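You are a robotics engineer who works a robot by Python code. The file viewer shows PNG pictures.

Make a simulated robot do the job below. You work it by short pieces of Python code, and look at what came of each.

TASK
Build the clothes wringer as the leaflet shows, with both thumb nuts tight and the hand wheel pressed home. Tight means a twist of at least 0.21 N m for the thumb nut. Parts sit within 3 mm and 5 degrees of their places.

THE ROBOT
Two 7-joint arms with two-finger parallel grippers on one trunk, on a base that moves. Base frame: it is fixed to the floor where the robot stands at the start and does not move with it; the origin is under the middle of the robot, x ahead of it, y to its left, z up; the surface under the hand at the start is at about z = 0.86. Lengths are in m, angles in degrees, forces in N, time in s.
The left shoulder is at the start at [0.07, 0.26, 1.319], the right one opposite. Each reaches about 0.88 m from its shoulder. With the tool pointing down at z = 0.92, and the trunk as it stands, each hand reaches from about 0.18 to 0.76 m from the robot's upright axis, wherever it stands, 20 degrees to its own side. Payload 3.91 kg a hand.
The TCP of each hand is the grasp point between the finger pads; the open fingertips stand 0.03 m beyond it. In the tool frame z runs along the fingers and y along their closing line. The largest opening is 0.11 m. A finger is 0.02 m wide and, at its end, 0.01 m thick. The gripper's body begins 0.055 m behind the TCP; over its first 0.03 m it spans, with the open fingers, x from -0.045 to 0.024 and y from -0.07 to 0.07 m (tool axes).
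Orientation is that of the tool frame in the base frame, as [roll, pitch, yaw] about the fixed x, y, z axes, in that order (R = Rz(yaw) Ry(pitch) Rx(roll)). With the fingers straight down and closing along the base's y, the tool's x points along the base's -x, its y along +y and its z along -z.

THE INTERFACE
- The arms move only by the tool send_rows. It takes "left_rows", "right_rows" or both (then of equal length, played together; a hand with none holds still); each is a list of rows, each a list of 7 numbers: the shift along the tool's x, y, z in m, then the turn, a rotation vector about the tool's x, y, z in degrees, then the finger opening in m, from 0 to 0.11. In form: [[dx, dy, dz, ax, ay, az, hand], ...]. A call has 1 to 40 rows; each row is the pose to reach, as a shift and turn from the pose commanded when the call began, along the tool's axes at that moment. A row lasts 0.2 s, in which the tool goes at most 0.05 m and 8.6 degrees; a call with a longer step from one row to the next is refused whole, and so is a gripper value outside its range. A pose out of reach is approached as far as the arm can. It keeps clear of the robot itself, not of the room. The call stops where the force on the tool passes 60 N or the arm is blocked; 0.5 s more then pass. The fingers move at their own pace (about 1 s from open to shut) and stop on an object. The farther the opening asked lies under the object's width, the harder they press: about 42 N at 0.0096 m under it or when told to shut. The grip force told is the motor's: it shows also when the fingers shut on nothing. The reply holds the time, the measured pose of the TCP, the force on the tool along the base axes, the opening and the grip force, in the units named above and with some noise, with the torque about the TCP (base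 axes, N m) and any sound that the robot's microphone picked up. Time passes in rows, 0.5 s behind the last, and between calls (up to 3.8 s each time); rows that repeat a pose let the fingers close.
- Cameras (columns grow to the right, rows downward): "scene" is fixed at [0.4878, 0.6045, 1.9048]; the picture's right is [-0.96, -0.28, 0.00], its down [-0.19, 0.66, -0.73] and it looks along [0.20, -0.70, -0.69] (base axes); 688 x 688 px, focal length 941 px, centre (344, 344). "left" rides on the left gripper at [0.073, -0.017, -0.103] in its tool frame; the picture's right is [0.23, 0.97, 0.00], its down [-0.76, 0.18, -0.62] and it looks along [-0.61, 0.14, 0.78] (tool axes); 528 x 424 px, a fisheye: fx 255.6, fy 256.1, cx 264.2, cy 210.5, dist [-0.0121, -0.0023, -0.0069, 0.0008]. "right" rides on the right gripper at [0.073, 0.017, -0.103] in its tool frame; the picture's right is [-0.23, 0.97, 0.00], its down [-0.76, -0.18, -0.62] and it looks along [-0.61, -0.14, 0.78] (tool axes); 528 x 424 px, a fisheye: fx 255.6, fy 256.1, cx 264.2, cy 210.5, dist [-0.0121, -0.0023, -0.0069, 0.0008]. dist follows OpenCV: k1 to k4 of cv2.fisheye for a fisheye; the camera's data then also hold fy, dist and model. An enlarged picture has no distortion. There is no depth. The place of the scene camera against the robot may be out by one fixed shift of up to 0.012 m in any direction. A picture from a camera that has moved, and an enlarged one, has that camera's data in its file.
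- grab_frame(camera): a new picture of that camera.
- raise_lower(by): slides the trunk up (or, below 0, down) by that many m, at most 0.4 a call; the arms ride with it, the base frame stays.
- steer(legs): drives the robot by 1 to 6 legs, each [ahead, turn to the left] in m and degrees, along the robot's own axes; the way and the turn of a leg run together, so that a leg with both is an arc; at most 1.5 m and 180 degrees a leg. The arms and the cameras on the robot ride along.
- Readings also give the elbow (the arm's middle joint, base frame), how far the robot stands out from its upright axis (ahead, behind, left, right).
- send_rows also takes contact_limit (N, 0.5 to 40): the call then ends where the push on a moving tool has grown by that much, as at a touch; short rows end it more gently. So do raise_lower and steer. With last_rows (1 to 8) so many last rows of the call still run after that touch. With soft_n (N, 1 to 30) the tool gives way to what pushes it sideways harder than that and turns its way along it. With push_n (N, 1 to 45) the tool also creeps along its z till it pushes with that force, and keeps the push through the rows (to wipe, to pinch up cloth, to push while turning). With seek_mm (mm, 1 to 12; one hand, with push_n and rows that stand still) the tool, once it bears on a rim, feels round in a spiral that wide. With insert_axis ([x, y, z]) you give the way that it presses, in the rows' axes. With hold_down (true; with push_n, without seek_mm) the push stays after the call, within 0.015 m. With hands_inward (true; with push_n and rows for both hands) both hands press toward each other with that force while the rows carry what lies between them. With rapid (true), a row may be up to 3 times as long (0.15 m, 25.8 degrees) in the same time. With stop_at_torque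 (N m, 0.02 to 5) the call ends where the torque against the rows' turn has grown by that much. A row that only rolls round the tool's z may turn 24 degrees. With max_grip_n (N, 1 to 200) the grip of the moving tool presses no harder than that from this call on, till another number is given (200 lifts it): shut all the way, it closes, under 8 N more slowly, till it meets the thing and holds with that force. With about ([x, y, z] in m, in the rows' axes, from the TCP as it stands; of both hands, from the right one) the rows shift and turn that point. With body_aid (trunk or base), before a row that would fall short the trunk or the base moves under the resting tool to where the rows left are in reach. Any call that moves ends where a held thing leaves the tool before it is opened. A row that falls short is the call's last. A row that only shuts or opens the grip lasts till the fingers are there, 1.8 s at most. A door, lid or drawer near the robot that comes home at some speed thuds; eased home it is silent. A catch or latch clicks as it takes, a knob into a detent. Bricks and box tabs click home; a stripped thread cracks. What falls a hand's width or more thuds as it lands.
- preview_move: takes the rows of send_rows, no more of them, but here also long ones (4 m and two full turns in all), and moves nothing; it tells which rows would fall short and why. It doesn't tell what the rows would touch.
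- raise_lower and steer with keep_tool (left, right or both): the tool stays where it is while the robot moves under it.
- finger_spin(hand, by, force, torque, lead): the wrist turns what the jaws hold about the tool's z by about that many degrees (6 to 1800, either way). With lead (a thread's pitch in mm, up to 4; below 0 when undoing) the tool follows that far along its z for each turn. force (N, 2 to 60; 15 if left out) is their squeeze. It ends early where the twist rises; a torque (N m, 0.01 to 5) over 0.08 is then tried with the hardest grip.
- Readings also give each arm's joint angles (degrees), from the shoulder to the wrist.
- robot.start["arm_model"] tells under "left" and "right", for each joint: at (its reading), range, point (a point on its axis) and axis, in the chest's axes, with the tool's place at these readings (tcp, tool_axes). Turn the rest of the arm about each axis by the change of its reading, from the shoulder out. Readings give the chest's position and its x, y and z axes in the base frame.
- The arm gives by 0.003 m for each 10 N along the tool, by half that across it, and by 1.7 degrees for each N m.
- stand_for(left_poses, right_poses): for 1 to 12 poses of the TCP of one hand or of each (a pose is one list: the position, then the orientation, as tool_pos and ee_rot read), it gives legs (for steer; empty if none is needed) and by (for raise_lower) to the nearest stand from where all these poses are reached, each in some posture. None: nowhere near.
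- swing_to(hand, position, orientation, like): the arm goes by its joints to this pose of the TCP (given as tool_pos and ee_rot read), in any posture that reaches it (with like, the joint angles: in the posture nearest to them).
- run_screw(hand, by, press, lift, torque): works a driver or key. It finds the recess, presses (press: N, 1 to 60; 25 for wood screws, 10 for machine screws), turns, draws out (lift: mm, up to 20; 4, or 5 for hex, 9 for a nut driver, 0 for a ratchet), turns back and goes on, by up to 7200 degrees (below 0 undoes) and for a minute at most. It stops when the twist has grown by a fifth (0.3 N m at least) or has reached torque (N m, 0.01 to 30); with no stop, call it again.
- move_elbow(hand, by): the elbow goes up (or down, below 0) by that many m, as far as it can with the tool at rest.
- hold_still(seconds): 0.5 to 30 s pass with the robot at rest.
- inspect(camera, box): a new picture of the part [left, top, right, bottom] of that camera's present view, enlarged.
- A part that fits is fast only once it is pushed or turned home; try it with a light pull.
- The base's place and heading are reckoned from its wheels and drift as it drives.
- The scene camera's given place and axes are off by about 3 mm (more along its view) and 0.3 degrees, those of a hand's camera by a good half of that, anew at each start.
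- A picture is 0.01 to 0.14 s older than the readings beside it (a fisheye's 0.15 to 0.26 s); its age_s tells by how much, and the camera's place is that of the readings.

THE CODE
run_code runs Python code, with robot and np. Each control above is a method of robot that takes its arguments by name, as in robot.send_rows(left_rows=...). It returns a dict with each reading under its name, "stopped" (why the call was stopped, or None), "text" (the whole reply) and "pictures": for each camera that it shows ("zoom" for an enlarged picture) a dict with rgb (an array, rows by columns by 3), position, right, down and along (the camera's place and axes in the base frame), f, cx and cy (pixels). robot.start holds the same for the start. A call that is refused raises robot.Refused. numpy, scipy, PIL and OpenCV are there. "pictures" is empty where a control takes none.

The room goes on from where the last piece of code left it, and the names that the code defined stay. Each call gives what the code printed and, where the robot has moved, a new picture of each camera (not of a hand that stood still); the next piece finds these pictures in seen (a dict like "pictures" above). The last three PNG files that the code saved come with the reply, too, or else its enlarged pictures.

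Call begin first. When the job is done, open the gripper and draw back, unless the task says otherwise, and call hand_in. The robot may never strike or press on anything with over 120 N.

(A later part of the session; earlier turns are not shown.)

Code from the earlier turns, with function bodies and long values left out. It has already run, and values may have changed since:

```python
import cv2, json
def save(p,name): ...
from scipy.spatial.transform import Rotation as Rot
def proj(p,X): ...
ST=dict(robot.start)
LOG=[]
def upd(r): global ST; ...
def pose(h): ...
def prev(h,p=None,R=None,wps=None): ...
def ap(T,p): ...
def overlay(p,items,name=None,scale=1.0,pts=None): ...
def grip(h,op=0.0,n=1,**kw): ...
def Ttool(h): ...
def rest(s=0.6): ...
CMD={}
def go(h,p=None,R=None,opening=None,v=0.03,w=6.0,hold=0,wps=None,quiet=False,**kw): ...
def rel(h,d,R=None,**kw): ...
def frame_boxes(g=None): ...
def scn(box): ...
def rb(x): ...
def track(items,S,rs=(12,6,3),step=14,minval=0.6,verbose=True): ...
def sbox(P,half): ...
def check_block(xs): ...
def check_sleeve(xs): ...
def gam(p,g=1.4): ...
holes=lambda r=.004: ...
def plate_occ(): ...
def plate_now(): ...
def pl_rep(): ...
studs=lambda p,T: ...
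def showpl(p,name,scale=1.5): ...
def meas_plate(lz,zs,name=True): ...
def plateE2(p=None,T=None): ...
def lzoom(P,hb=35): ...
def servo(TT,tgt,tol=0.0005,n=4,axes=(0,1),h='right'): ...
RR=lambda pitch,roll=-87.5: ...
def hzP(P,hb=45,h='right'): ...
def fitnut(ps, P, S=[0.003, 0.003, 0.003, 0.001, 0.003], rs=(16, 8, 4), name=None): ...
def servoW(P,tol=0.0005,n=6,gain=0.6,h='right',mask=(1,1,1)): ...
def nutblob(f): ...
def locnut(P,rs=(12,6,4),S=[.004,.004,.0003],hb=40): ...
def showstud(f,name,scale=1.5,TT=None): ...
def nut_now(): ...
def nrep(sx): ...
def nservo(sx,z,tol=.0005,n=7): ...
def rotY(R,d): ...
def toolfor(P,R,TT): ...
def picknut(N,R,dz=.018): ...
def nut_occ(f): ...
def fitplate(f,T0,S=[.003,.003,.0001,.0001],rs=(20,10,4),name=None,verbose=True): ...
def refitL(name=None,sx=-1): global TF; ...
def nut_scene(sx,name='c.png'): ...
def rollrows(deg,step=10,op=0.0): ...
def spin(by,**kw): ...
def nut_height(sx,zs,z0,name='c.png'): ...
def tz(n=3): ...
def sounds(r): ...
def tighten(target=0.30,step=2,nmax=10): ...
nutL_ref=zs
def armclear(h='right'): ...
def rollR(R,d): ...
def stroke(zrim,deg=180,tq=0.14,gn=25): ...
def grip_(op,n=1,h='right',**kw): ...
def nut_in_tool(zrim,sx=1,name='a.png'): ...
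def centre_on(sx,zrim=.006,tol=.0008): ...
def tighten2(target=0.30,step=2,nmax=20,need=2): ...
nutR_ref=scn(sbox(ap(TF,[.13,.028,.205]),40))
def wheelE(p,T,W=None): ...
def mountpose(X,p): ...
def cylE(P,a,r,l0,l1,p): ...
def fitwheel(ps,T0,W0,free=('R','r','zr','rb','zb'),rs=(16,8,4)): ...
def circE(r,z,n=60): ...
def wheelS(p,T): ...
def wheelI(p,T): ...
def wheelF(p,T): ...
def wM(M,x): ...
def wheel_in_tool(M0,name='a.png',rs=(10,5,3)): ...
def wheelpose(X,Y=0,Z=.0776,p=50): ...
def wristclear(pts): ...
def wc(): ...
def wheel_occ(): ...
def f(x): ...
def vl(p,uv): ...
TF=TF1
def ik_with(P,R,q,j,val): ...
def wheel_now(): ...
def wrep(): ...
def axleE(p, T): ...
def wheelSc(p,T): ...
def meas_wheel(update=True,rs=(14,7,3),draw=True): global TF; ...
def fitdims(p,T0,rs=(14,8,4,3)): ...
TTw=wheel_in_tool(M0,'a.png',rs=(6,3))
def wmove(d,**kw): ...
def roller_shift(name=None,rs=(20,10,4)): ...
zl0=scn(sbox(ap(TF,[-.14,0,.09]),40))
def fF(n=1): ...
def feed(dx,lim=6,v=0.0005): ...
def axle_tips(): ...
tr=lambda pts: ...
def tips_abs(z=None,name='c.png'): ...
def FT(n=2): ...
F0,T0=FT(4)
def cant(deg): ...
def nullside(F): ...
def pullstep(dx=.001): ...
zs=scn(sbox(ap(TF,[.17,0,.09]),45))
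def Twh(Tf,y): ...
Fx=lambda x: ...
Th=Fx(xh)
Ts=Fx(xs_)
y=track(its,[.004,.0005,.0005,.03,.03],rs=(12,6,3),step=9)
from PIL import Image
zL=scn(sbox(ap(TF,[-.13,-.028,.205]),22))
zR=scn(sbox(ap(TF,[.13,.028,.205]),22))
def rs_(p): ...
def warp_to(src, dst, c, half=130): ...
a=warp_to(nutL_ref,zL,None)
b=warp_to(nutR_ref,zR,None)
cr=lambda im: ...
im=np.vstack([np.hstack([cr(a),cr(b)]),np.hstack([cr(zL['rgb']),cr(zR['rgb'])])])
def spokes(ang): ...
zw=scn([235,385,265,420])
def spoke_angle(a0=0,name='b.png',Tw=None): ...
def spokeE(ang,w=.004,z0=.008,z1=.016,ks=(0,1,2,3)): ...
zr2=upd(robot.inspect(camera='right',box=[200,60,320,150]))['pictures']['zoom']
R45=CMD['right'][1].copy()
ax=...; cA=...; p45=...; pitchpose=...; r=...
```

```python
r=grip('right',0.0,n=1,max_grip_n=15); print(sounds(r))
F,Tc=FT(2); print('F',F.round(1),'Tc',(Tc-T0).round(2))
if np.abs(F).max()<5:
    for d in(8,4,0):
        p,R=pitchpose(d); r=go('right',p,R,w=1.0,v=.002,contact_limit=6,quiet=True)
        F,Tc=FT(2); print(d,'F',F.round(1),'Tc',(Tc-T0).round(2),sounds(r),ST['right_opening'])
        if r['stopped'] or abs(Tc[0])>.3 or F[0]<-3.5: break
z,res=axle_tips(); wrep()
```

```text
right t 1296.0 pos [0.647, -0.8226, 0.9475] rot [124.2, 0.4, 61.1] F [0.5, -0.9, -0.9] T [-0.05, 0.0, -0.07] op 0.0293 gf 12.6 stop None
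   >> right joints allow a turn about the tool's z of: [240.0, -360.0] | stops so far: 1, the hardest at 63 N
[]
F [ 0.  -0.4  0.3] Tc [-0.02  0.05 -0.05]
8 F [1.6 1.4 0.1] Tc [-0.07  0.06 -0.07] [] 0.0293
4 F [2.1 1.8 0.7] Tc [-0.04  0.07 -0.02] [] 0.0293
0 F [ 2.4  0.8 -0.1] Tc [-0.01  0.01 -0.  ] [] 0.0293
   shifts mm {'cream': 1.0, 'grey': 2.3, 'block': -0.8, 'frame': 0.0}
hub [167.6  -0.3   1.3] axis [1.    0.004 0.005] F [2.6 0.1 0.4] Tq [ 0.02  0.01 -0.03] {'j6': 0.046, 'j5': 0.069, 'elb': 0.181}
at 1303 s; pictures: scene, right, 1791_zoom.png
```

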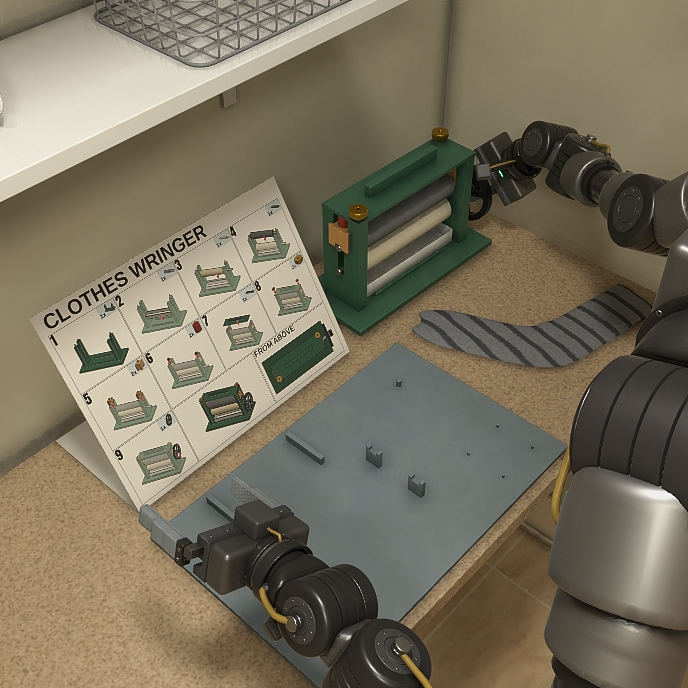

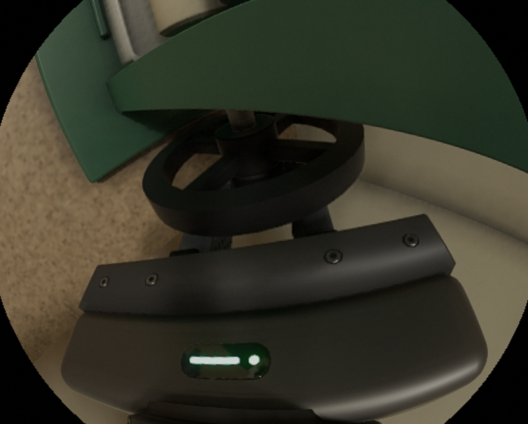

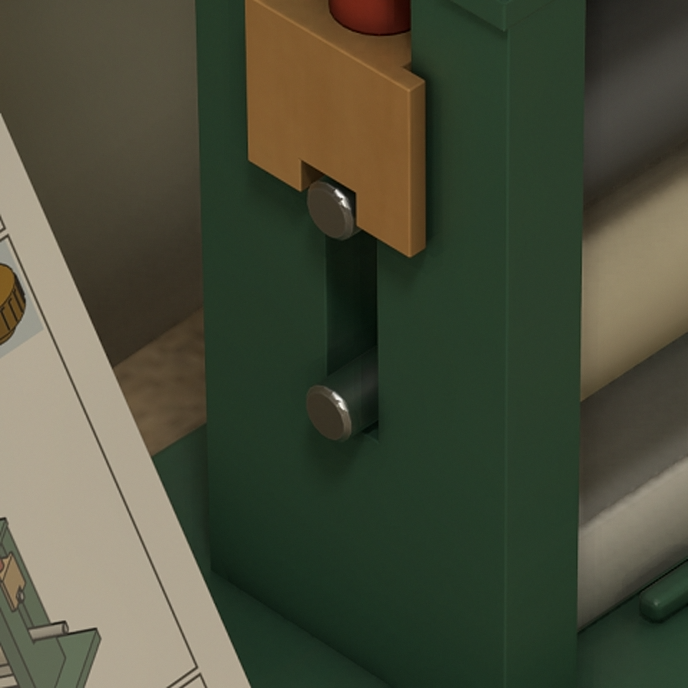

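```python
def tips2():
    z=scn(sbox(ap(TF,[-.14,0,.09]),40))
    g0=zl0['rgb'].astype(np.float32); g1=z['rgb'].astype(np.float32); res={}
    for nm,b,zz in(('cream',(300,388,350,450),.0776),('grey',(298,186,340,246),.1256),('block',(380,200,440,265),.13),('frame',(480,0,540,50),.19)):
        x0,y0,x1,y1=b; t=g0[y0:y1,x0:x1]; m=40; a=g1[max(0,y0-m):y1+m,max(0,x0-m):x1+m]
        r=cv2.matchTemplate(a,t,cv2.TM_CCOEFF_NORMED); _,v,_,l=cv2.minMaxLoc(r); d=np.array([l[0]+max(0,x0-m)-x0,l[1]+max(0,y0-m)-y0])
        o=proj(z,ap(TF,[-.147,0,zz])); J=np.c_[proj(z,ap(TF,[-.146,0,zz]))-o,proj(z,ap(TF,[-.147,.001,zz]))-o]
        res[nm]=np.linalg.solve(J,d).round(1).tolist()
    print('   XY shifts',res); return z,res
tips2()
def stroke(d0=11,d1=0):
    grip('right',0.042,n=1)
    p,R=pitchpose(d0); r=go('right',p,R,w=2,v=.002,contact_limit=3,quiet=True)
    if r['stopped']: return False
    grip('right',0.0,n=1,max_grip_n=15)
    for d in np.linspace(d0,d1,3)[1:]:
        p,R=pitchpose(d); r=go('right',p,R,w=1.2,v=.002,contact_limit=6,quiet=True)
        F,Tc=FT(2); print(d,'F',F.round(1),'Tc',(Tc-T0).round(2),sounds(r))
        if r['stopped'] or abs(Tc[0])>.3 or F[0]<-3.5: return False
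    return True
ok=stroke(); z,res=tips2(); save(z,'a.png'); print(ok)
```

```text
XY shifts {'cream': [1.6, 1.3], 'grey': [2.2, -0.1], 'block': [-0.8, -0.0], 'frame': [0.0, -0.0]}
right t 1303.9 pos [0.6506, -0.821, 0.9497] rot [134.9, 0.5, 61.6] F [0.1, -0.7, 0.4] T [0.01, 0.03, 0.01] op 0.0424 gf 0.1 stop None
   >> right joints allow a turn about the tool's z of: [240.0, -360.0] | stops so far: 1, the hardest at 63 N
right t 1307.1 pos [0.6452, -0.8218, 0.9494] rot [124.2, 0.4, 61.2] F [0.4, -0.5, 0.5] T [-0.01, 0.0, 0.02] op 0.029 gf 12.5 stop None
   >> right joints allow a turn about the tool's z of: [240.0, -360.0] | stops so far: 1, the hardest at 63 N
5.5 F [ 1.8 -2.2  0.3] Tc [ 0.05 -0.05 -0.02] []
0.0 F [ 3.4 -1.1 -0.5] Tc [-0.04  0.05  0.01] []
   XY shifts {'cream': [1.3, 1.3], 'grey': [1.4, -0.2], 'block': [-0.8, -0.0], 'frame': [0.0, -0.0]}
True
at 1312 s; pictures: scene, a.png
```

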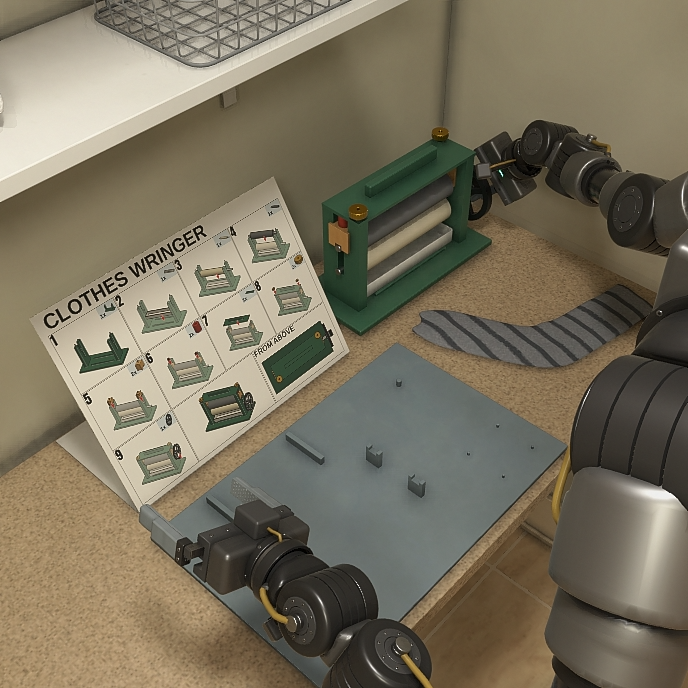

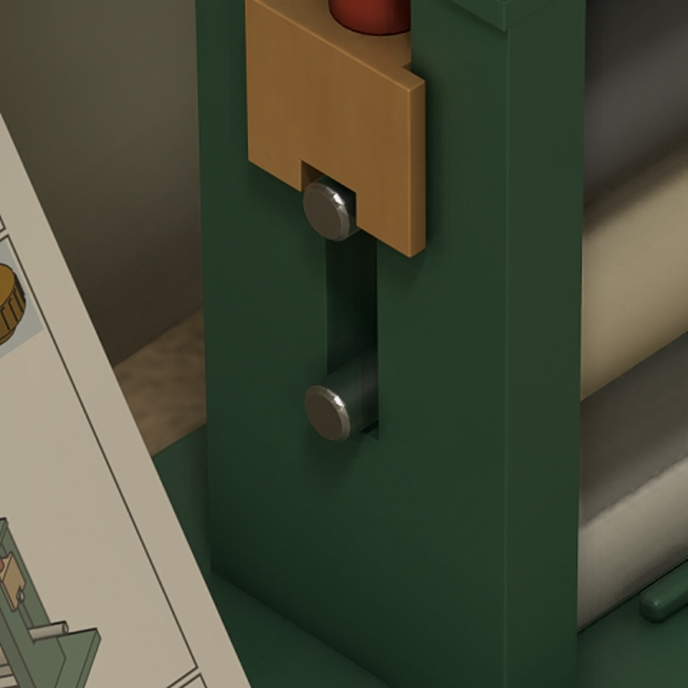

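```python
_pp=pitchpose
def pitchpose(d):
    Q=Rot.from_rotvec(np.radians(d)*ax).as_matrix(); return cA+Q@(p45-cA)+ax*.0007*(11-d)/11,Q@R45
ok=stroke(); z,res=tips2(); print(ok)
if ok and min(res['cream'][0],res['grey'][0])>0.2:
    ok=stroke(10.5,0); z,res=tips2(); print(ok)
save(z,'a.png')
```

```text
right t 1312.9 pos [0.6484, -0.8212, 0.9501] rot [135.2, 0.3, 61.1] F [0.5, -1.3, -0.7] T [-0.01, 0.0, -0.02] op 0.0422 gf 0.0 stop None
   >> right joints allow a turn about the tool's z of: [240.0, -360.0] | stops so far: 1, the hardest at 63 N
right t 1315.9 pos [0.6461, -0.8209, 0.9491] rot [124.3, 0.4, 61.1] F [0.3, -0.1, 0.5] T [0.0, 0.02, 0.04] op 0.0291 gf 12.2 stop None
   >> right joints allow a turn about the tool's z of: [240.0, -360.0] | stops so far: 1, the hardest at 63 N
5.5 F [-2.1  1.3  2. ] Tc [-0.07 -0.02 -0.1 ] []
0.0 F [-2.5  0.   2.6] Tc [-0.02 -0.05 -0.05] []
   XY shifts {'cream': [1.5, 1.5], 'grey': [2.1, 0.5], 'block': [-0.8, -0.0], 'frame': [0.0, -0.0]}
True
right t 1321.4 pos [0.6472, -0.8223, 0.9498] rot [135.1, 0.2, 61.3] F [0.2, -0.3, -0.6] T [-0.01, 0.0, 0.03] op 0.0422 gf 0.1 stop None
   >> right joints allow a turn about the tool's z of: [240.0, -360.0] | stops so far: 1, the hardest at 63 N
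right t 1324.7 pos [0.6473, -0.8221, 0.9462] rot [124.6, 0.2, 61.1] F [-0.8, -1.1, 0.4] T [0.0, -0.03, 0.06] op 0.0294 gf 11.4 stop None
   >> right joints allow a turn about the tool's z of: [240.0, -360.0] | stops so far: 1, the hardest at 63 N
5.25 F [-0.2 -0.4  0.2] Tc [-0.04  0.   -0.04] []
0.0 F [ 3.1  2.5 -1.4] Tc [-0.02  0.12 -0.07] []
   XY shifts {'cream': [1.5, 1.5], 'grey': [2.2, -0.1], 'block': [-0.8, -0.0], 'frame': [0.0, -0.0]}
True
at 1329 s; pictures: scene, a.png
```

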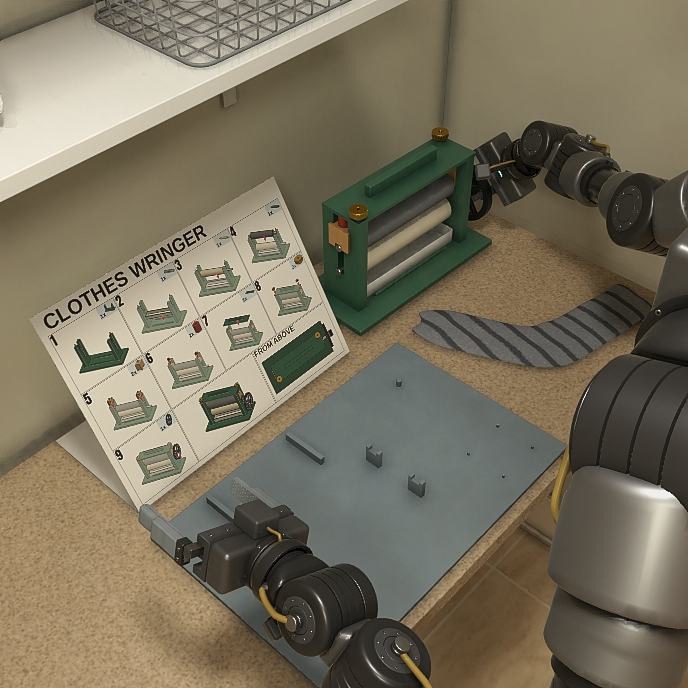

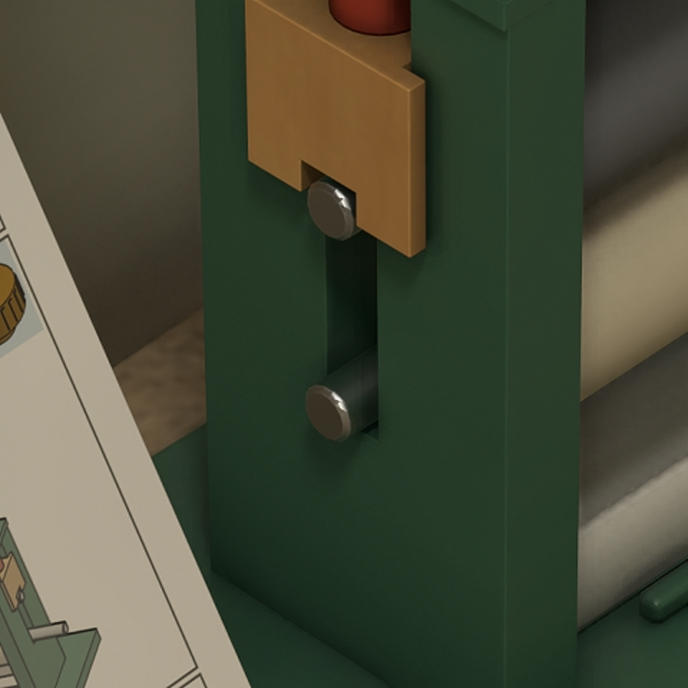

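```python
zs2=scn(sbox(ap(TF,[.17,0,.09]),45))
overlay(gam(zs2,1.9),[(Twh(Ts,y),spokeE(45,.003,ks=(1,2)),(255,255,0))],'b.png',1.2)
n0=len(LOG)
for i in range(7):
    wmove([.0008,0,0],v=.0006); F,Tc=FT(2); print('F',F.round(1),'hubX',round(wheel_now()[0,3]*1000,1))
    if F[0]<-2.4: break
rest(2.0); print('after 2 s',fF(2).round(1))
for i in range(8):
    wmove([-.001,0,0],v=.0006); F,Tc=FT(2); print('F',F.round(1),'hubX',round(wheel_now()[0,3]*1000,1))
    if F[0]>4.5: break
print([l.get('heard') for l in LOG[n0:] if l.get('heard')]); z,res=tips2()
```

```text
F [ 1.9  1.5 -0.9] hubX 167.1
F [-1.7  1.1 -1. ] hubX 167.1
F [-4.4  0.7 -1. ] hubX 167.1
after 2 s [-4.3  1.  -1. ]
F [-4.3  0.9  0.2] hubX 167.3
F [-2.1  0.8 -1.4] hubX 167.4
F [ 0.5  1.1 -1.4] hubX 167.4
F [ 2.9 -0.4 -1.1] hubX 167.4
F [ 5.3 -0.2 -1.7] hubX 167.2
[]
   XY shifts {'cream': [1.6, 1.3], 'grey': [2.2, -0.1], 'block': [-0.8, -0.0], 'frame': [0.0, -0.0]}
at 1345 s; pictures: scene, b.png
```

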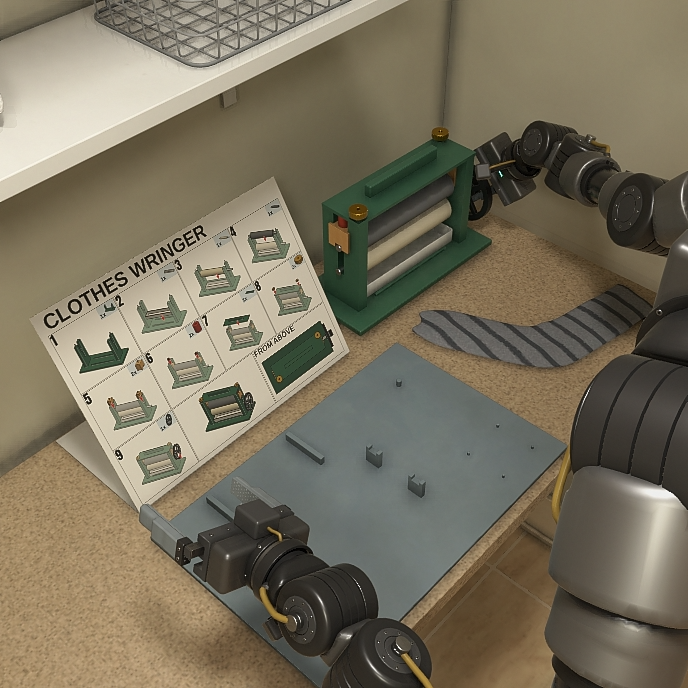

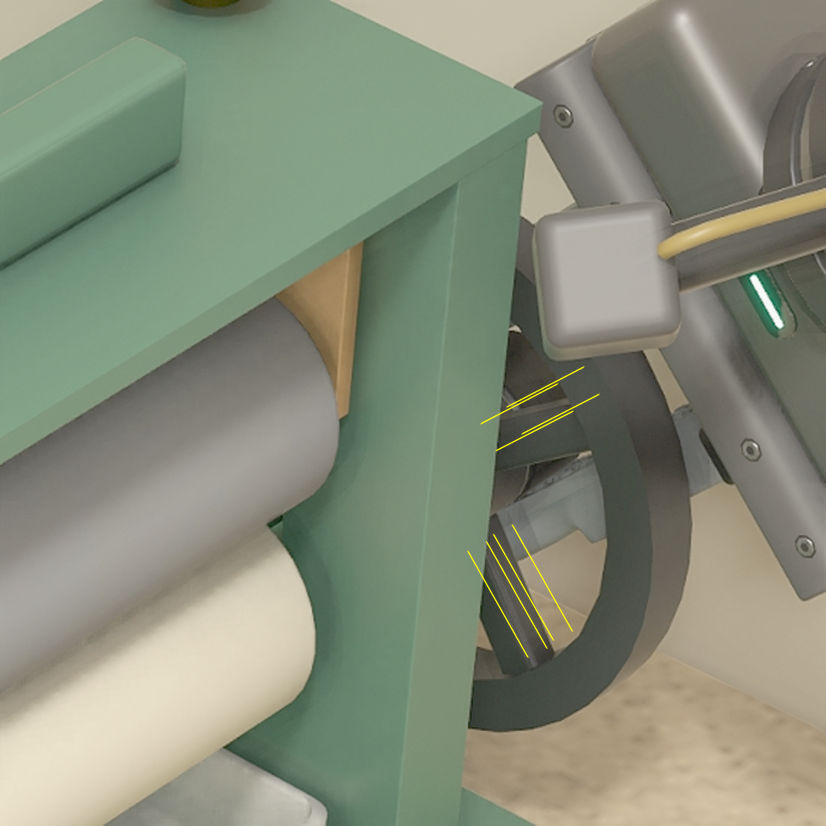

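```python
wmove([.0015,0,0],v=.001)
def fitspoke(z,a0,name='b.png'):
    it=dict(p=z,T=lambda q:Twh(Ts,np.r_[q[0]-.0017,q[1],q[2],0,0]),E=wheelSc,minlen=2,occ=lambda q:[(Ts,frame_boxes()),(Ttool('right'),[((.05,-.004,-.13),(.098,.04,-.08))])])
    q=track([it],[.001,.001,.0003],rs=(8,4,3),step=9,verbose=False); Tw=Twh(Ts,np.r_[q[0]-.0017,q[1],q[2],0,0])
    g=cv2.GaussianBlur(z['rgb'].astype(np.float32),(0,0),1.0)
    # silhouette edge of the front-lower spoke against the table: lower side of its inner face
    out=[]
    for a in np.arange(a0-15,a0+15.1,.5):
        s=0
        for k,sg,zz in((1,1,.008),(2,1,.008),(2,-1,.016),(1,-1,.016)):
            t=np.radians(a+90*k); d=np.array([np.cos(t),np.sin(t),0]); n=np.array([-d[1],d[0],0])
            for r_ in np.linspace(.026,.040,10):
                P0=proj(z,ap(Tw,d*r_+n*sg*.0031+[0,0,zz])); P1=proj(z,ap(Tw,d*r_+n*sg*.0045+[0,0,zz]))
                f=lambda P:cv2.getRectSubPix(g,(1,1),(float(P[0]),float(P[1])))[0,0].mean()
                s+=min(f(P1)-f(P0),25)
        out.append((s,a))
    a=max(out)[1]; print('wheel',(q*1000).round(1),'spoke angle',a)
    overlay(gam(z,1.9),[(Tw,spokeE(a,.0035,ks=(1,2)),(255,255,0))],name,1.2); return a
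fitspoke(zs2,55,'a.png')
ok=stroke(12.5,0); z,res=tips2(); print(ok)
grip('right',0.05,n=1); rest(.5)
zs3=scn(sbox(ap(TF,[.17,0,.09]),45)); fitspoke(zs3,45)
```

```text
wheel [ 0.3 -0.2  0. ] spoke angle 55.0
right t 1347.0 pos [0.6473, -0.822, 0.9493] rot [135.1, 0.3, 61.4] F [-0.2, 0.2, 0.2] T [0.0, 0.01, 0.0] op 0.0423 gf 0.1 stop None
   >> right joints allow a turn about the tool's z of: [240.0, -360.0] | stops so far: 1, the hardest at 63 N
right t 1351.2 pos [0.6471, -0.8211, 0.9467] rot [122.7, 0.4, 61.4] F [-1.2, 0.6, -0.5] T [0.0, 0.02, -0.01] op 0.0293 gf 12.7 stop None
   >> right joints allow a turn about the tool's z of: [240.0, -360.0] | stops so far: 1, the hardest at 63 N
6.25 F [ 1.5  0.6 -0.2] Tc [ 0.    0.06 -0.03] []
0.0 F [-1.8  1.4 -1.8] Tc [-0.01  0.07  0.04] []
   XY shifts {'cream': [1.6, 1.3], 'grey': [2.4, -0.3], 'block': [-0.8, -0.0], 'frame': [0.0, -0.0]}
True
right t 1357.3 pos [0.6488, -0.8233, 0.9514] rot [135.3, 0.3, 61.2] F [0.3, 0.4, -0.6] T [0.0, 0.0, 0.0] op 0.0505 gf 0.0 stop None
   >> right joints allow a turn about the tool's z of: [240.0, -360.0] | stops so far: 1, the hardest at 63 N
wheel [ 0.4 -0.2  0. ] spoke angle 53.0
at 1358 s; pictures: scene, right, a.png, b.png
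```

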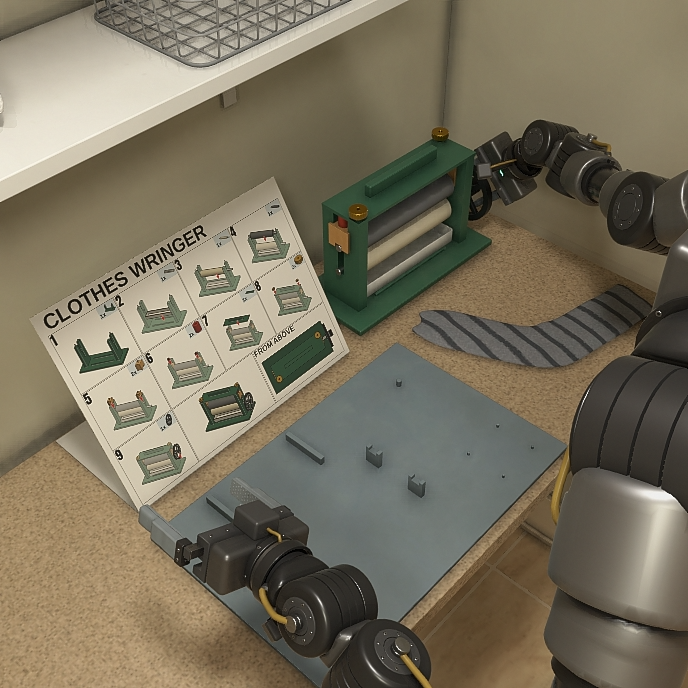

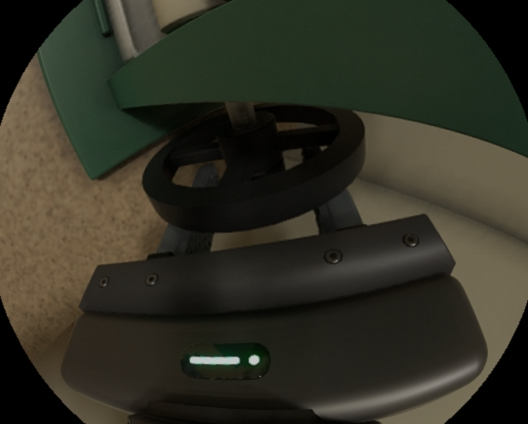

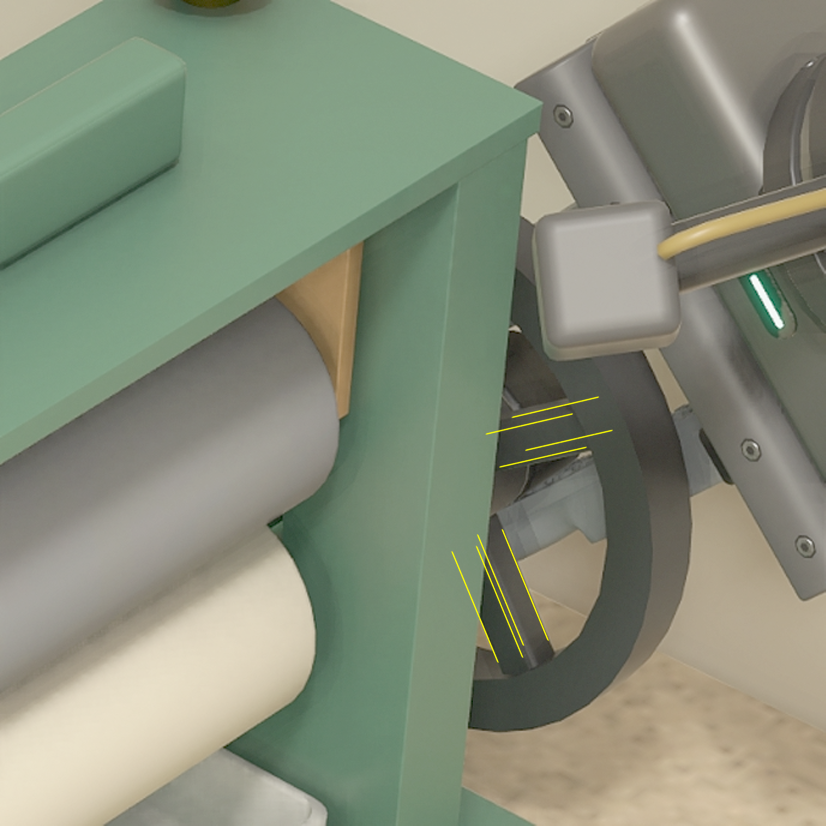

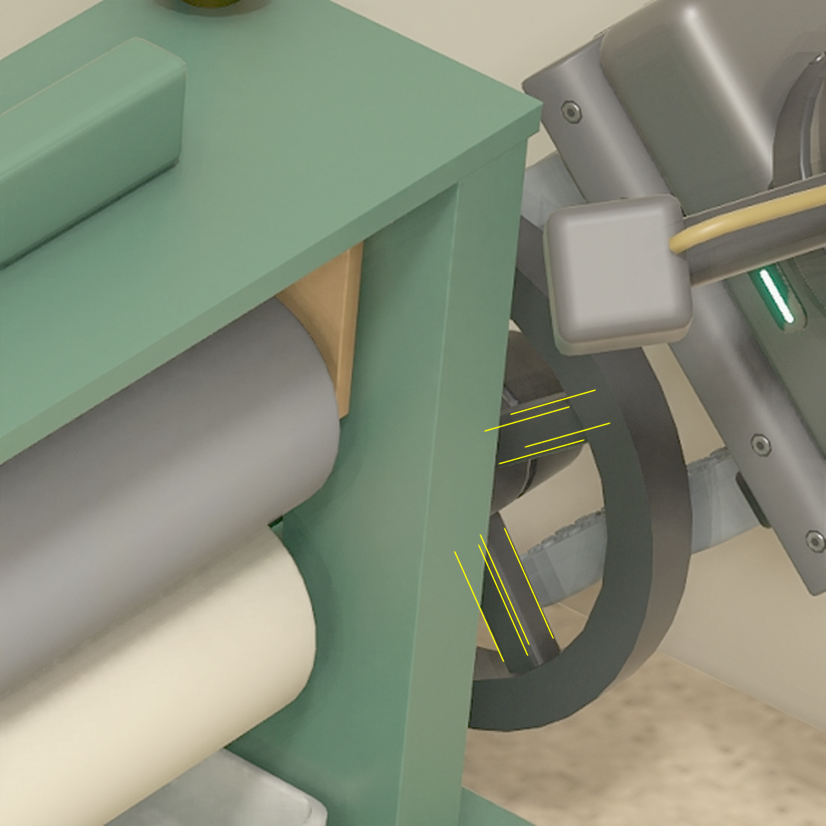

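```python
tips2()
def sa(a0,name='b.png'): return fitspoke(scn(sbox(ap(TF,[.17,0,.09]),45)),a0,name)
pitchpose=_pp
p,R=pitchpose(8); r=go('right',p,R,w=2,v=.002,contact_limit=3,quiet=True)
a=sa(53); grip('right',0.0,n=1,max_grip_n=28); a=sa(a); tips2()
for d in(4,0):
    p,R=pitchpose(d); r=go('right',p,R,w=1.2,v=.002,contact_limit=6,quiet=True)
    F,Tc=FT(3); print(d,'F',F.round(1),'Tc',(Tc-T0).round(2),sounds(r)); a=sa(a-3); tips2()
    if r['stopped'] or abs(Tc[0])>.3 or F[0]<-3.5: break
```

```text
XY shifts {'cream': [1.6, 1.3], 'grey': [2.4, -0.3], 'block': [-0.8, -0.0], 'frame': [0.0, -0.0]}
wheel [ 0.4 -0.2  0. ] spoke angle 53.0
right t 1360.4 pos [0.6466, -0.8224, 0.9499] rot [127.3, 0.4, 61.1] F [-0.8, 0.8, 1.7] T [0.1, 0.0, 0.1] op 0.0289 gf 24.6 stop None
   >> right joints allow a turn about the tool's z of: [240.0, -360.0] | stops so far: 1, the hardest at 63 N
wheel [ 0.4 -0.1  0. ] spoke angle 52.0
   XY shifts {'cream': [1.6, 1.3], 'grey': [2.3, -0.6], 'block': [-0.8, -0.0], 'frame': [0.0, -0.0]}
4 F [ 0.  -0.7 -0.2] Tc [ 0.03 -0.03 -0.01] []
wheel [ 0.3 -0.   0. ] spoke angle 48.5
   XY shifts {'cream': [1.4, 1.1], 'grey': [1.8, -1.4], 'block': [-0.8, -0.0], 'frame': [0.0, -0.0]}
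0 F [3.  0.7 0.4] Tc [-0.   -0.   -0.04] []
wheel [0.2 0.1 0. ] spoke angle 44.0
   XY shifts {'cream': [1.5, 1.5], 'grey': [1.3, -0.5], 'block': [-0.8, -0.0], 'frame': [0.0, -0.0]}
at 1366 s; pictures: scene, right, b.png
```

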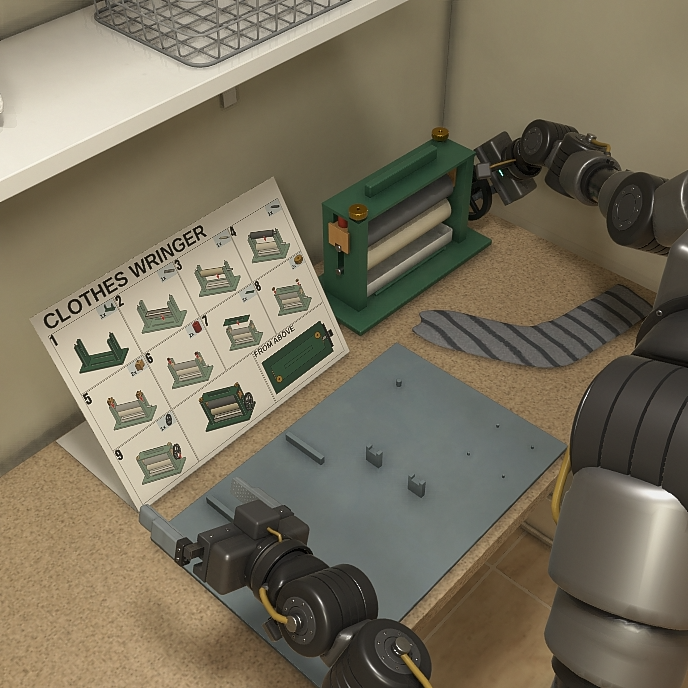

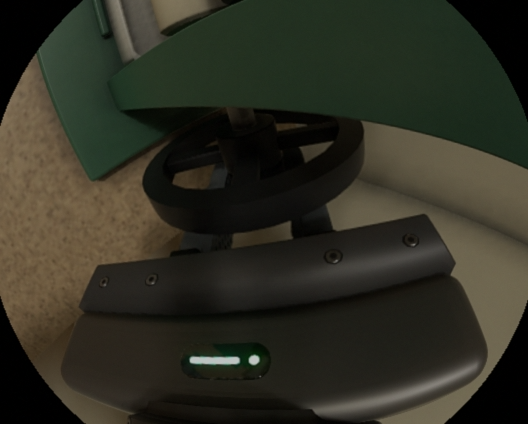

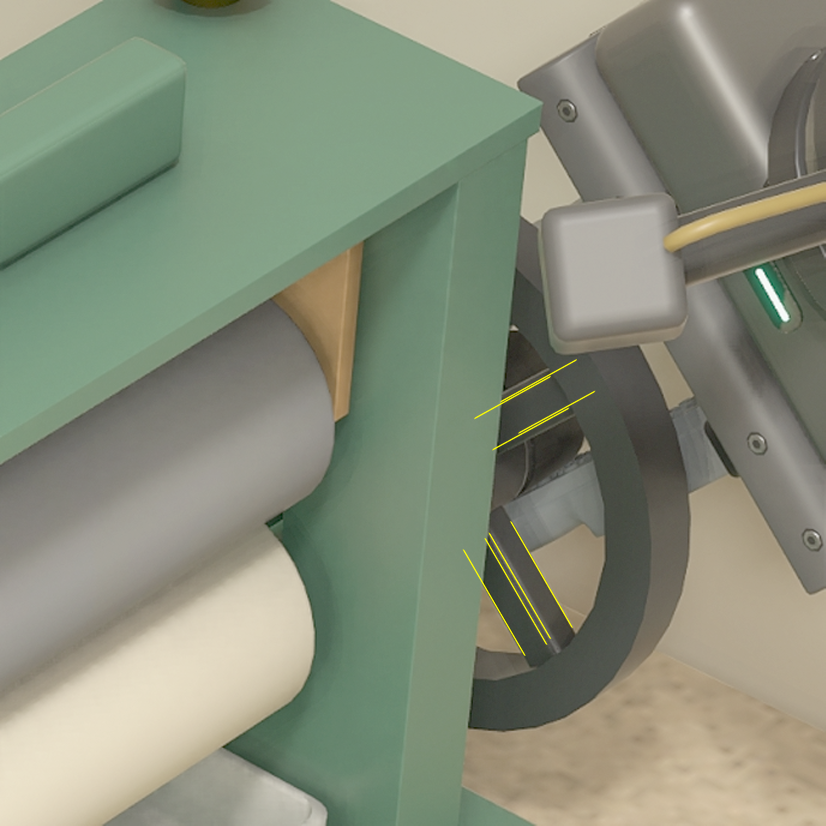

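```python
n0=len(LOG)
for i in range(9):
    wmove([.0006,0,0],v=.0006); F,Tc=FT(2); print('F',F.round(1),'hubX',round(wheel_now()[0,3]*1000,1))
    if F[0]<-1.8: break
rest(1.5); print('held',fF(2).round(1))
for i in range(8):
    wmove([-.001,0,0],v=.0006); F,Tc=FT(2); print('F',F.round(1),'hubX',round(wheel_now()[0,3]*1000,1))
    if F[0]>4.5: break
while F[0]>3.2:
    wmove([.0007,0,0],v=.0006); F,Tc=FT(2); print('F',F.round(1))
r=grip('right',0.05,n=2,max_grip_n=200); rest(1.0)
print([l.get('heard') for l in LOG[n0:] if l.get('heard')]); z,res=tips2(); a=sa(44)
```

```text
F [2.6 1.4 0.6] hubX 167.6
F [ 0.6 -0.1  0.5] hubX 167.6
F [-1.1  1.4  2.9] hubX 167.6
F [-2.3  0.1  2.9] hubX 167.6
held [-2.2  0.6  2.8]
F [-2.3  0.5  3.4] hubX 167.7
F [1.4 2.1 1. ] hubX 167.7
F [ 3.9 -0.5  1.3] hubX 167.7
F [ 5.  -2.1 -0.1] hubX 167.6
F [ 1.9 -1.2  1.2]
right t 1382.9 pos [0.6479, -0.8221, 0.9504] rot [135.0, -0.1, 61.1] F [-1.4, -0.1, 0.7] T [0.0, 0.02, -0.03] op 0.0496 gf 0.1 stop None
   >> right joints allow a turn about the tool's z of: [240.0, -360.0] | stops so far: 1, the hardest at 63 N
[]
   XY shifts {'cream': [1.5, 1.5], 'grey': [1.4, -0.2], 'block': [-0.8, -0.0], 'frame': [0.0, -0.0]}
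wheel [ 0.2 -0.   0. ] spoke angle 44.0
at 1384 s; pictures: scene, right, b.png
```

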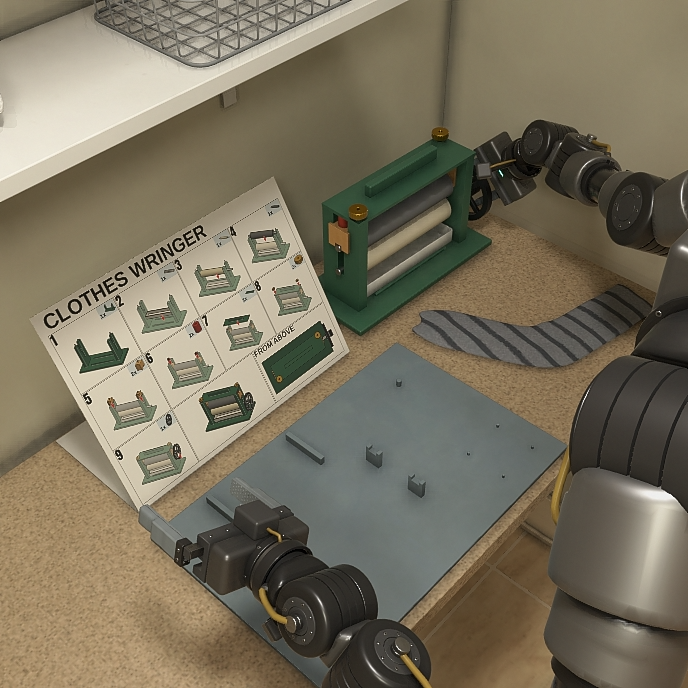

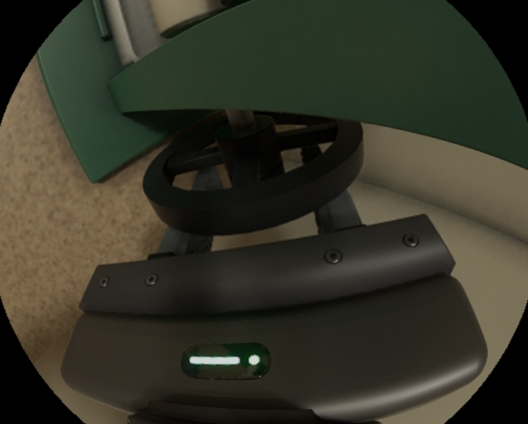

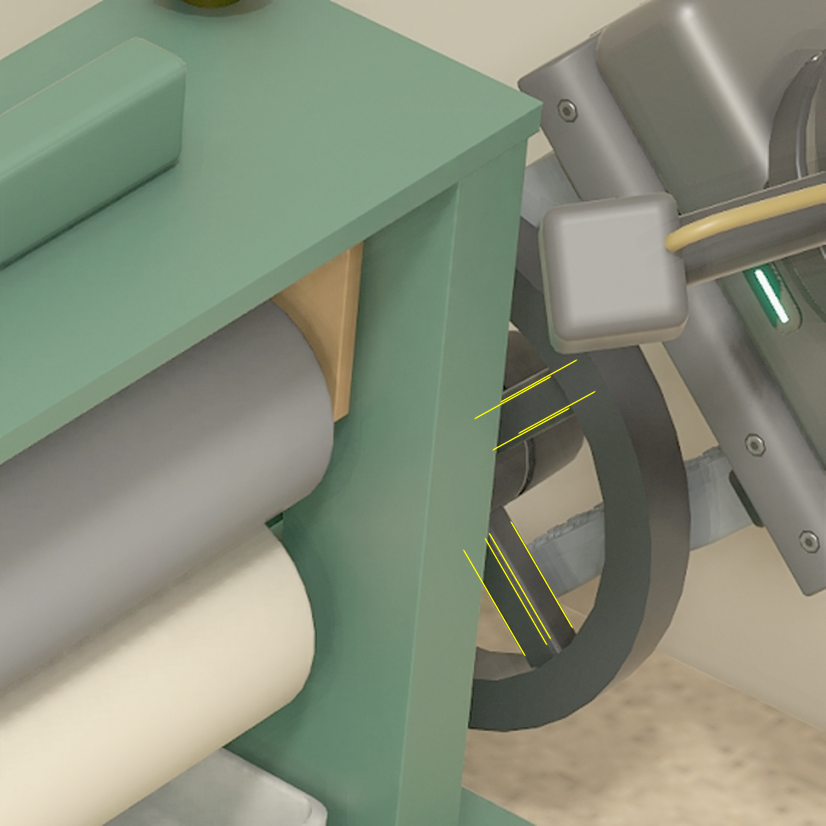

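```python
wmove([.002,0,0],v=.002,contact_limit=3)
okk=True
for d in(.015,.02,.025,.025,.02):
    R=CMD['right'][1]
    r=rel('right',-R[:,2]*d,v=.005,contact_limit=3,quiet=True)
    print(ap(np.linalg.inv(TF),pose('right')[0]).round(3),{k:float(v) for k,v in wc().items()},np.round(ST['right_joint angles']),sounds(r),ST['right_force'])
    if r['stopped'] or min(wc().values())<.025: okk=False; break
if okk:
    prev('right',CMD['right'][0]+TF[:3,:3]@np.array([-.09,-.04,0]),CMD['right'][1])
    for d in([-.01,-.03,0],[-.04,-.01,0],[-.04,0,0]):
        r=wmove(d,v=.008,contact_limit=4)
        print(ap(np.linalg.inv(TF),pose('right')[0]).round(3),{k:float(v) for k,v in wc().items()},np.round(ST['right_joint angles']),sounds(r),ST['right_force'])
        if r['stopped']: break
```

```text
[ 0.203 -0.018  0.099] {'j6': 0.042, 'j5': 0.068, 'elb': 0.189} [ 39.   8.  46.  50. -13. -49.  57.] [] [-0.5, -0.1, 0.4]
[ 0.203 -0.034  0.113] {'j6': 0.044, 'j5': 0.068, 'elb': 0.2} [ 36.   7.  46.  59. -16. -54.  60.] [] [0.3, 0.4, 0.2]
[ 0.201 -0.052  0.132] {'j6': 0.046, 'j5': 0.071, 'elb': 0.215} [ 34.   4.  48.  68. -18. -60.  61.] [] [0.5, -0.5, 0.6]
[ 0.201 -0.071  0.15 ] {'j6': 0.046, 'j5': 0.072, 'elb': 0.228} [ 33.   2.  51.  75. -21. -66.  62.] [] [0.7, -0.6, 0.2]
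[ 0.202 -0.085  0.164] {'j6': 0.047, 'j5': 0.074, 'elb': 0.238} [ 33.   0.  54.  80. -24. -70.  63.] [] [0.3, 0.1, -0.2]
every row is in reach
[ 0.191 -0.115  0.164] {'j6': 0.06, 'j5': 0.087, 'elb': 0.265} [ 32.  -4.  58.  88. -28. -74.  62.] [] [-0.3, -1.0, 0.4]
[ 0.152 -0.124  0.164] {'j6': 0.099, 'j5': 0.125, 'elb': 0.294} [ 29.  -8.  54.  94. -26. -74.  63.] [] [0.0, 0.1, 0.9]
[ 0.111 -0.124  0.164] {'j6': 0.139, 'j5': 0.163, 'elb': 0.311} [ 25. -10.  46.  97. -19. -73.  65.] [] [-0.2, 0.0, 0.3]
at 1397 s; pictures: scene, right
```

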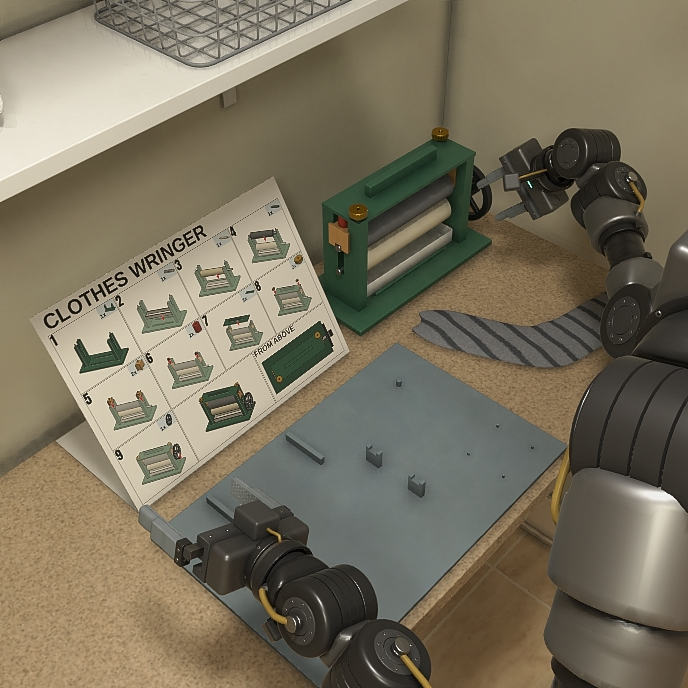

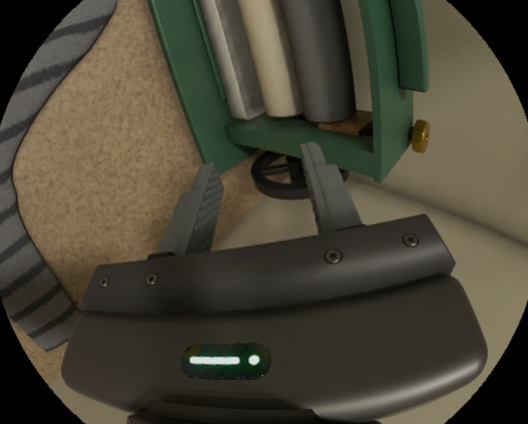

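```python
prev('right',CMD['right'][0]+TF[:3,:3]@np.array([-.04,0,-.06]),CMD['right'][1])
r=wmove([-.04,0,-.06],v=.008,contact_limit=4); rest(.6)
print(ap(np.linalg.inv(TF),pose('right')[0]).round(3),np.round(ST['right_joint angles']),ST['right_elbow'])
z1=hzP(ap(TF,[.125,0,.17]),35); save(gam(z1,1.7),'a.png')
z2=hzP(ap(TF,[.11,0,.10]),85); save(gam(z2,1.4),'b.png')
```

```text
every row is in reach
[ 0.072 -0.124  0.103] [ 19. -10.  37.  90. -12. -61.  66.] [0.3289, -0.3304, 1.0747]
at 1401 s; pictures: scene, right, a.png, b.png
```

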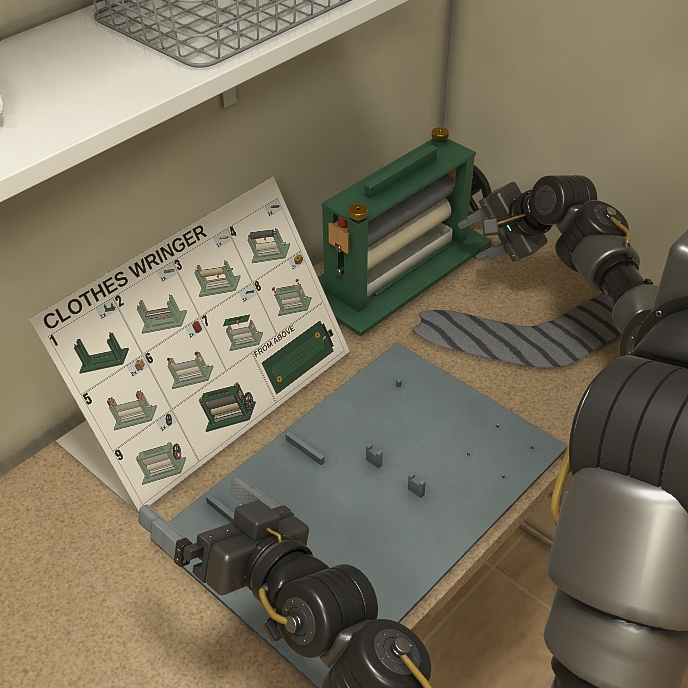

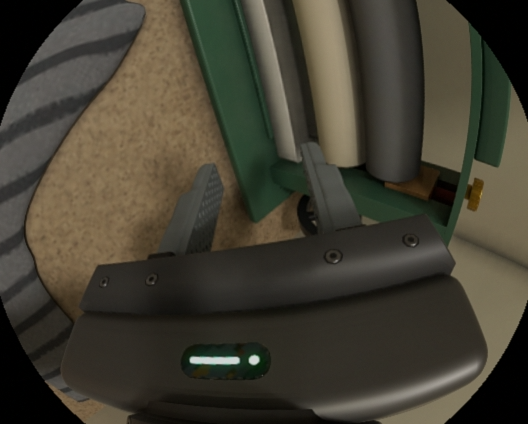

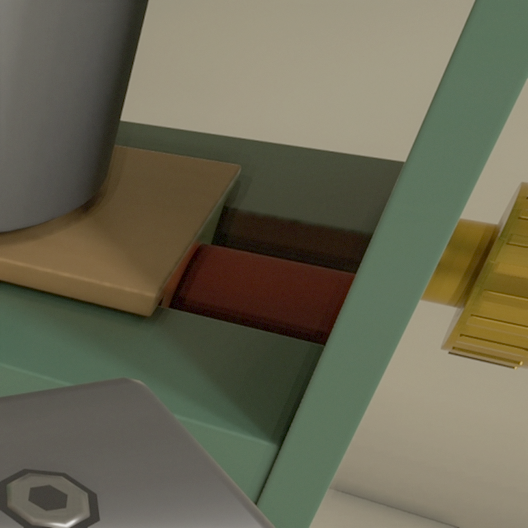

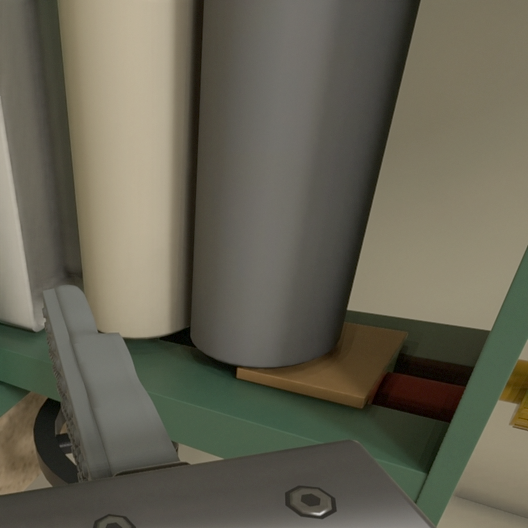

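```python
d=np.array([0.0,-.07,.13]); prev('right',CMD['right'][0]+TF[:3,:3]@d,CMD['right'][1])
r=wmove(d,v=.012,contact_limit=5); grip('right',0.11,n=2); rest(3.0)
print(ap(np.linalg.inv(TF),pose('right')[0]).round(3),ap(np.linalg.inv(TF),pose('left')[0]).round(3),ST['left_opening'],{k:float(v) for k,v in wc().items()})
tips_abs(name='c.png'); a=sa(44,'c.png')
for s in(-1,1): check_block(s)
check_sleeve(-1)
now=upd(robot.grab_frame(camera='scene'))['pictures']['scene']
Image.fromarray(np.hstack([robot.start['pictures']['scene']['rgb'],now['rgb']])).save('a.png')
zall=scn(sbox(ap(TF,[0,0,.1]),115)); save(gam(zall,1.2),'b.png')
```

```text
right hand would fall short: row 2 (row 2: joint 5, 7 at its end (1 is at the shoulder); short by 0.014 m and 0.0 degrees; another posture of the arm reaches the last pose; with body_aid the robot looks for a place from which the rows are in reach)
right t 1407.6 pos [0.5584, -0.623, 1.0801] rot [134.9, -0.1, 61.2] F [0.7, -0.4, -1.3] T [0.0, -0.01, -0.03] op 0.0496 gf 0.1 stop None
   >> right hand out of reach, approached as far as the arm can: row 12 (row 12: joint 5, 7 at its end (1 is at the shoulder); short by 0.005 m and 0.0 degrees) | right joints allow a turn about the tool's z of: [0.0, -360.0] | stops so far: 1, the hardest at 63 N
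right t 1408.8 pos [0.5584, -0.6227, 1.08] rot [134.9, 0.4, 61.2] F [-0.8, -0.3, -0.2] T [-0.01, 0.0, 0.0] op 0.1095 gf 0.1 stop None
   >> right joints allow a turn about the tool's z of: [0.0, -360.0] | stops so far: 1, the hardest at 63 N
[ 0.071 -0.186  0.22 ] [-0.64  -0.309  0.217] 0.11 {'j6': 0.184, 'j5': 0.105, 'elb': 0.116}
frame [ 0.1 -0.3  0.1] left tips {'cream': np.float64(-147.7), 'grey': np.float64(-147.6)}
wheel [0.2 0.  0. ] spoke angle 44.0
x [0.2 0.2 0.8] sd [0.1 0.5 0.4] [(61, 60)]
block in frame [-130.2    0.   125.8]
x [ 0.1 -0.   1.6] sd [0.1 0.5 0.4] [(19, 17)]
block in frame [130.    0.1 126.6]
x [0.9 0.3 0.2] sd [0.2 0.7 0.5] [(28, 22)]
sleeve in frame [-130.7    0.7  163.7]
at 1412 s; pictures: scene, right, c.png, a.png, b.png
```

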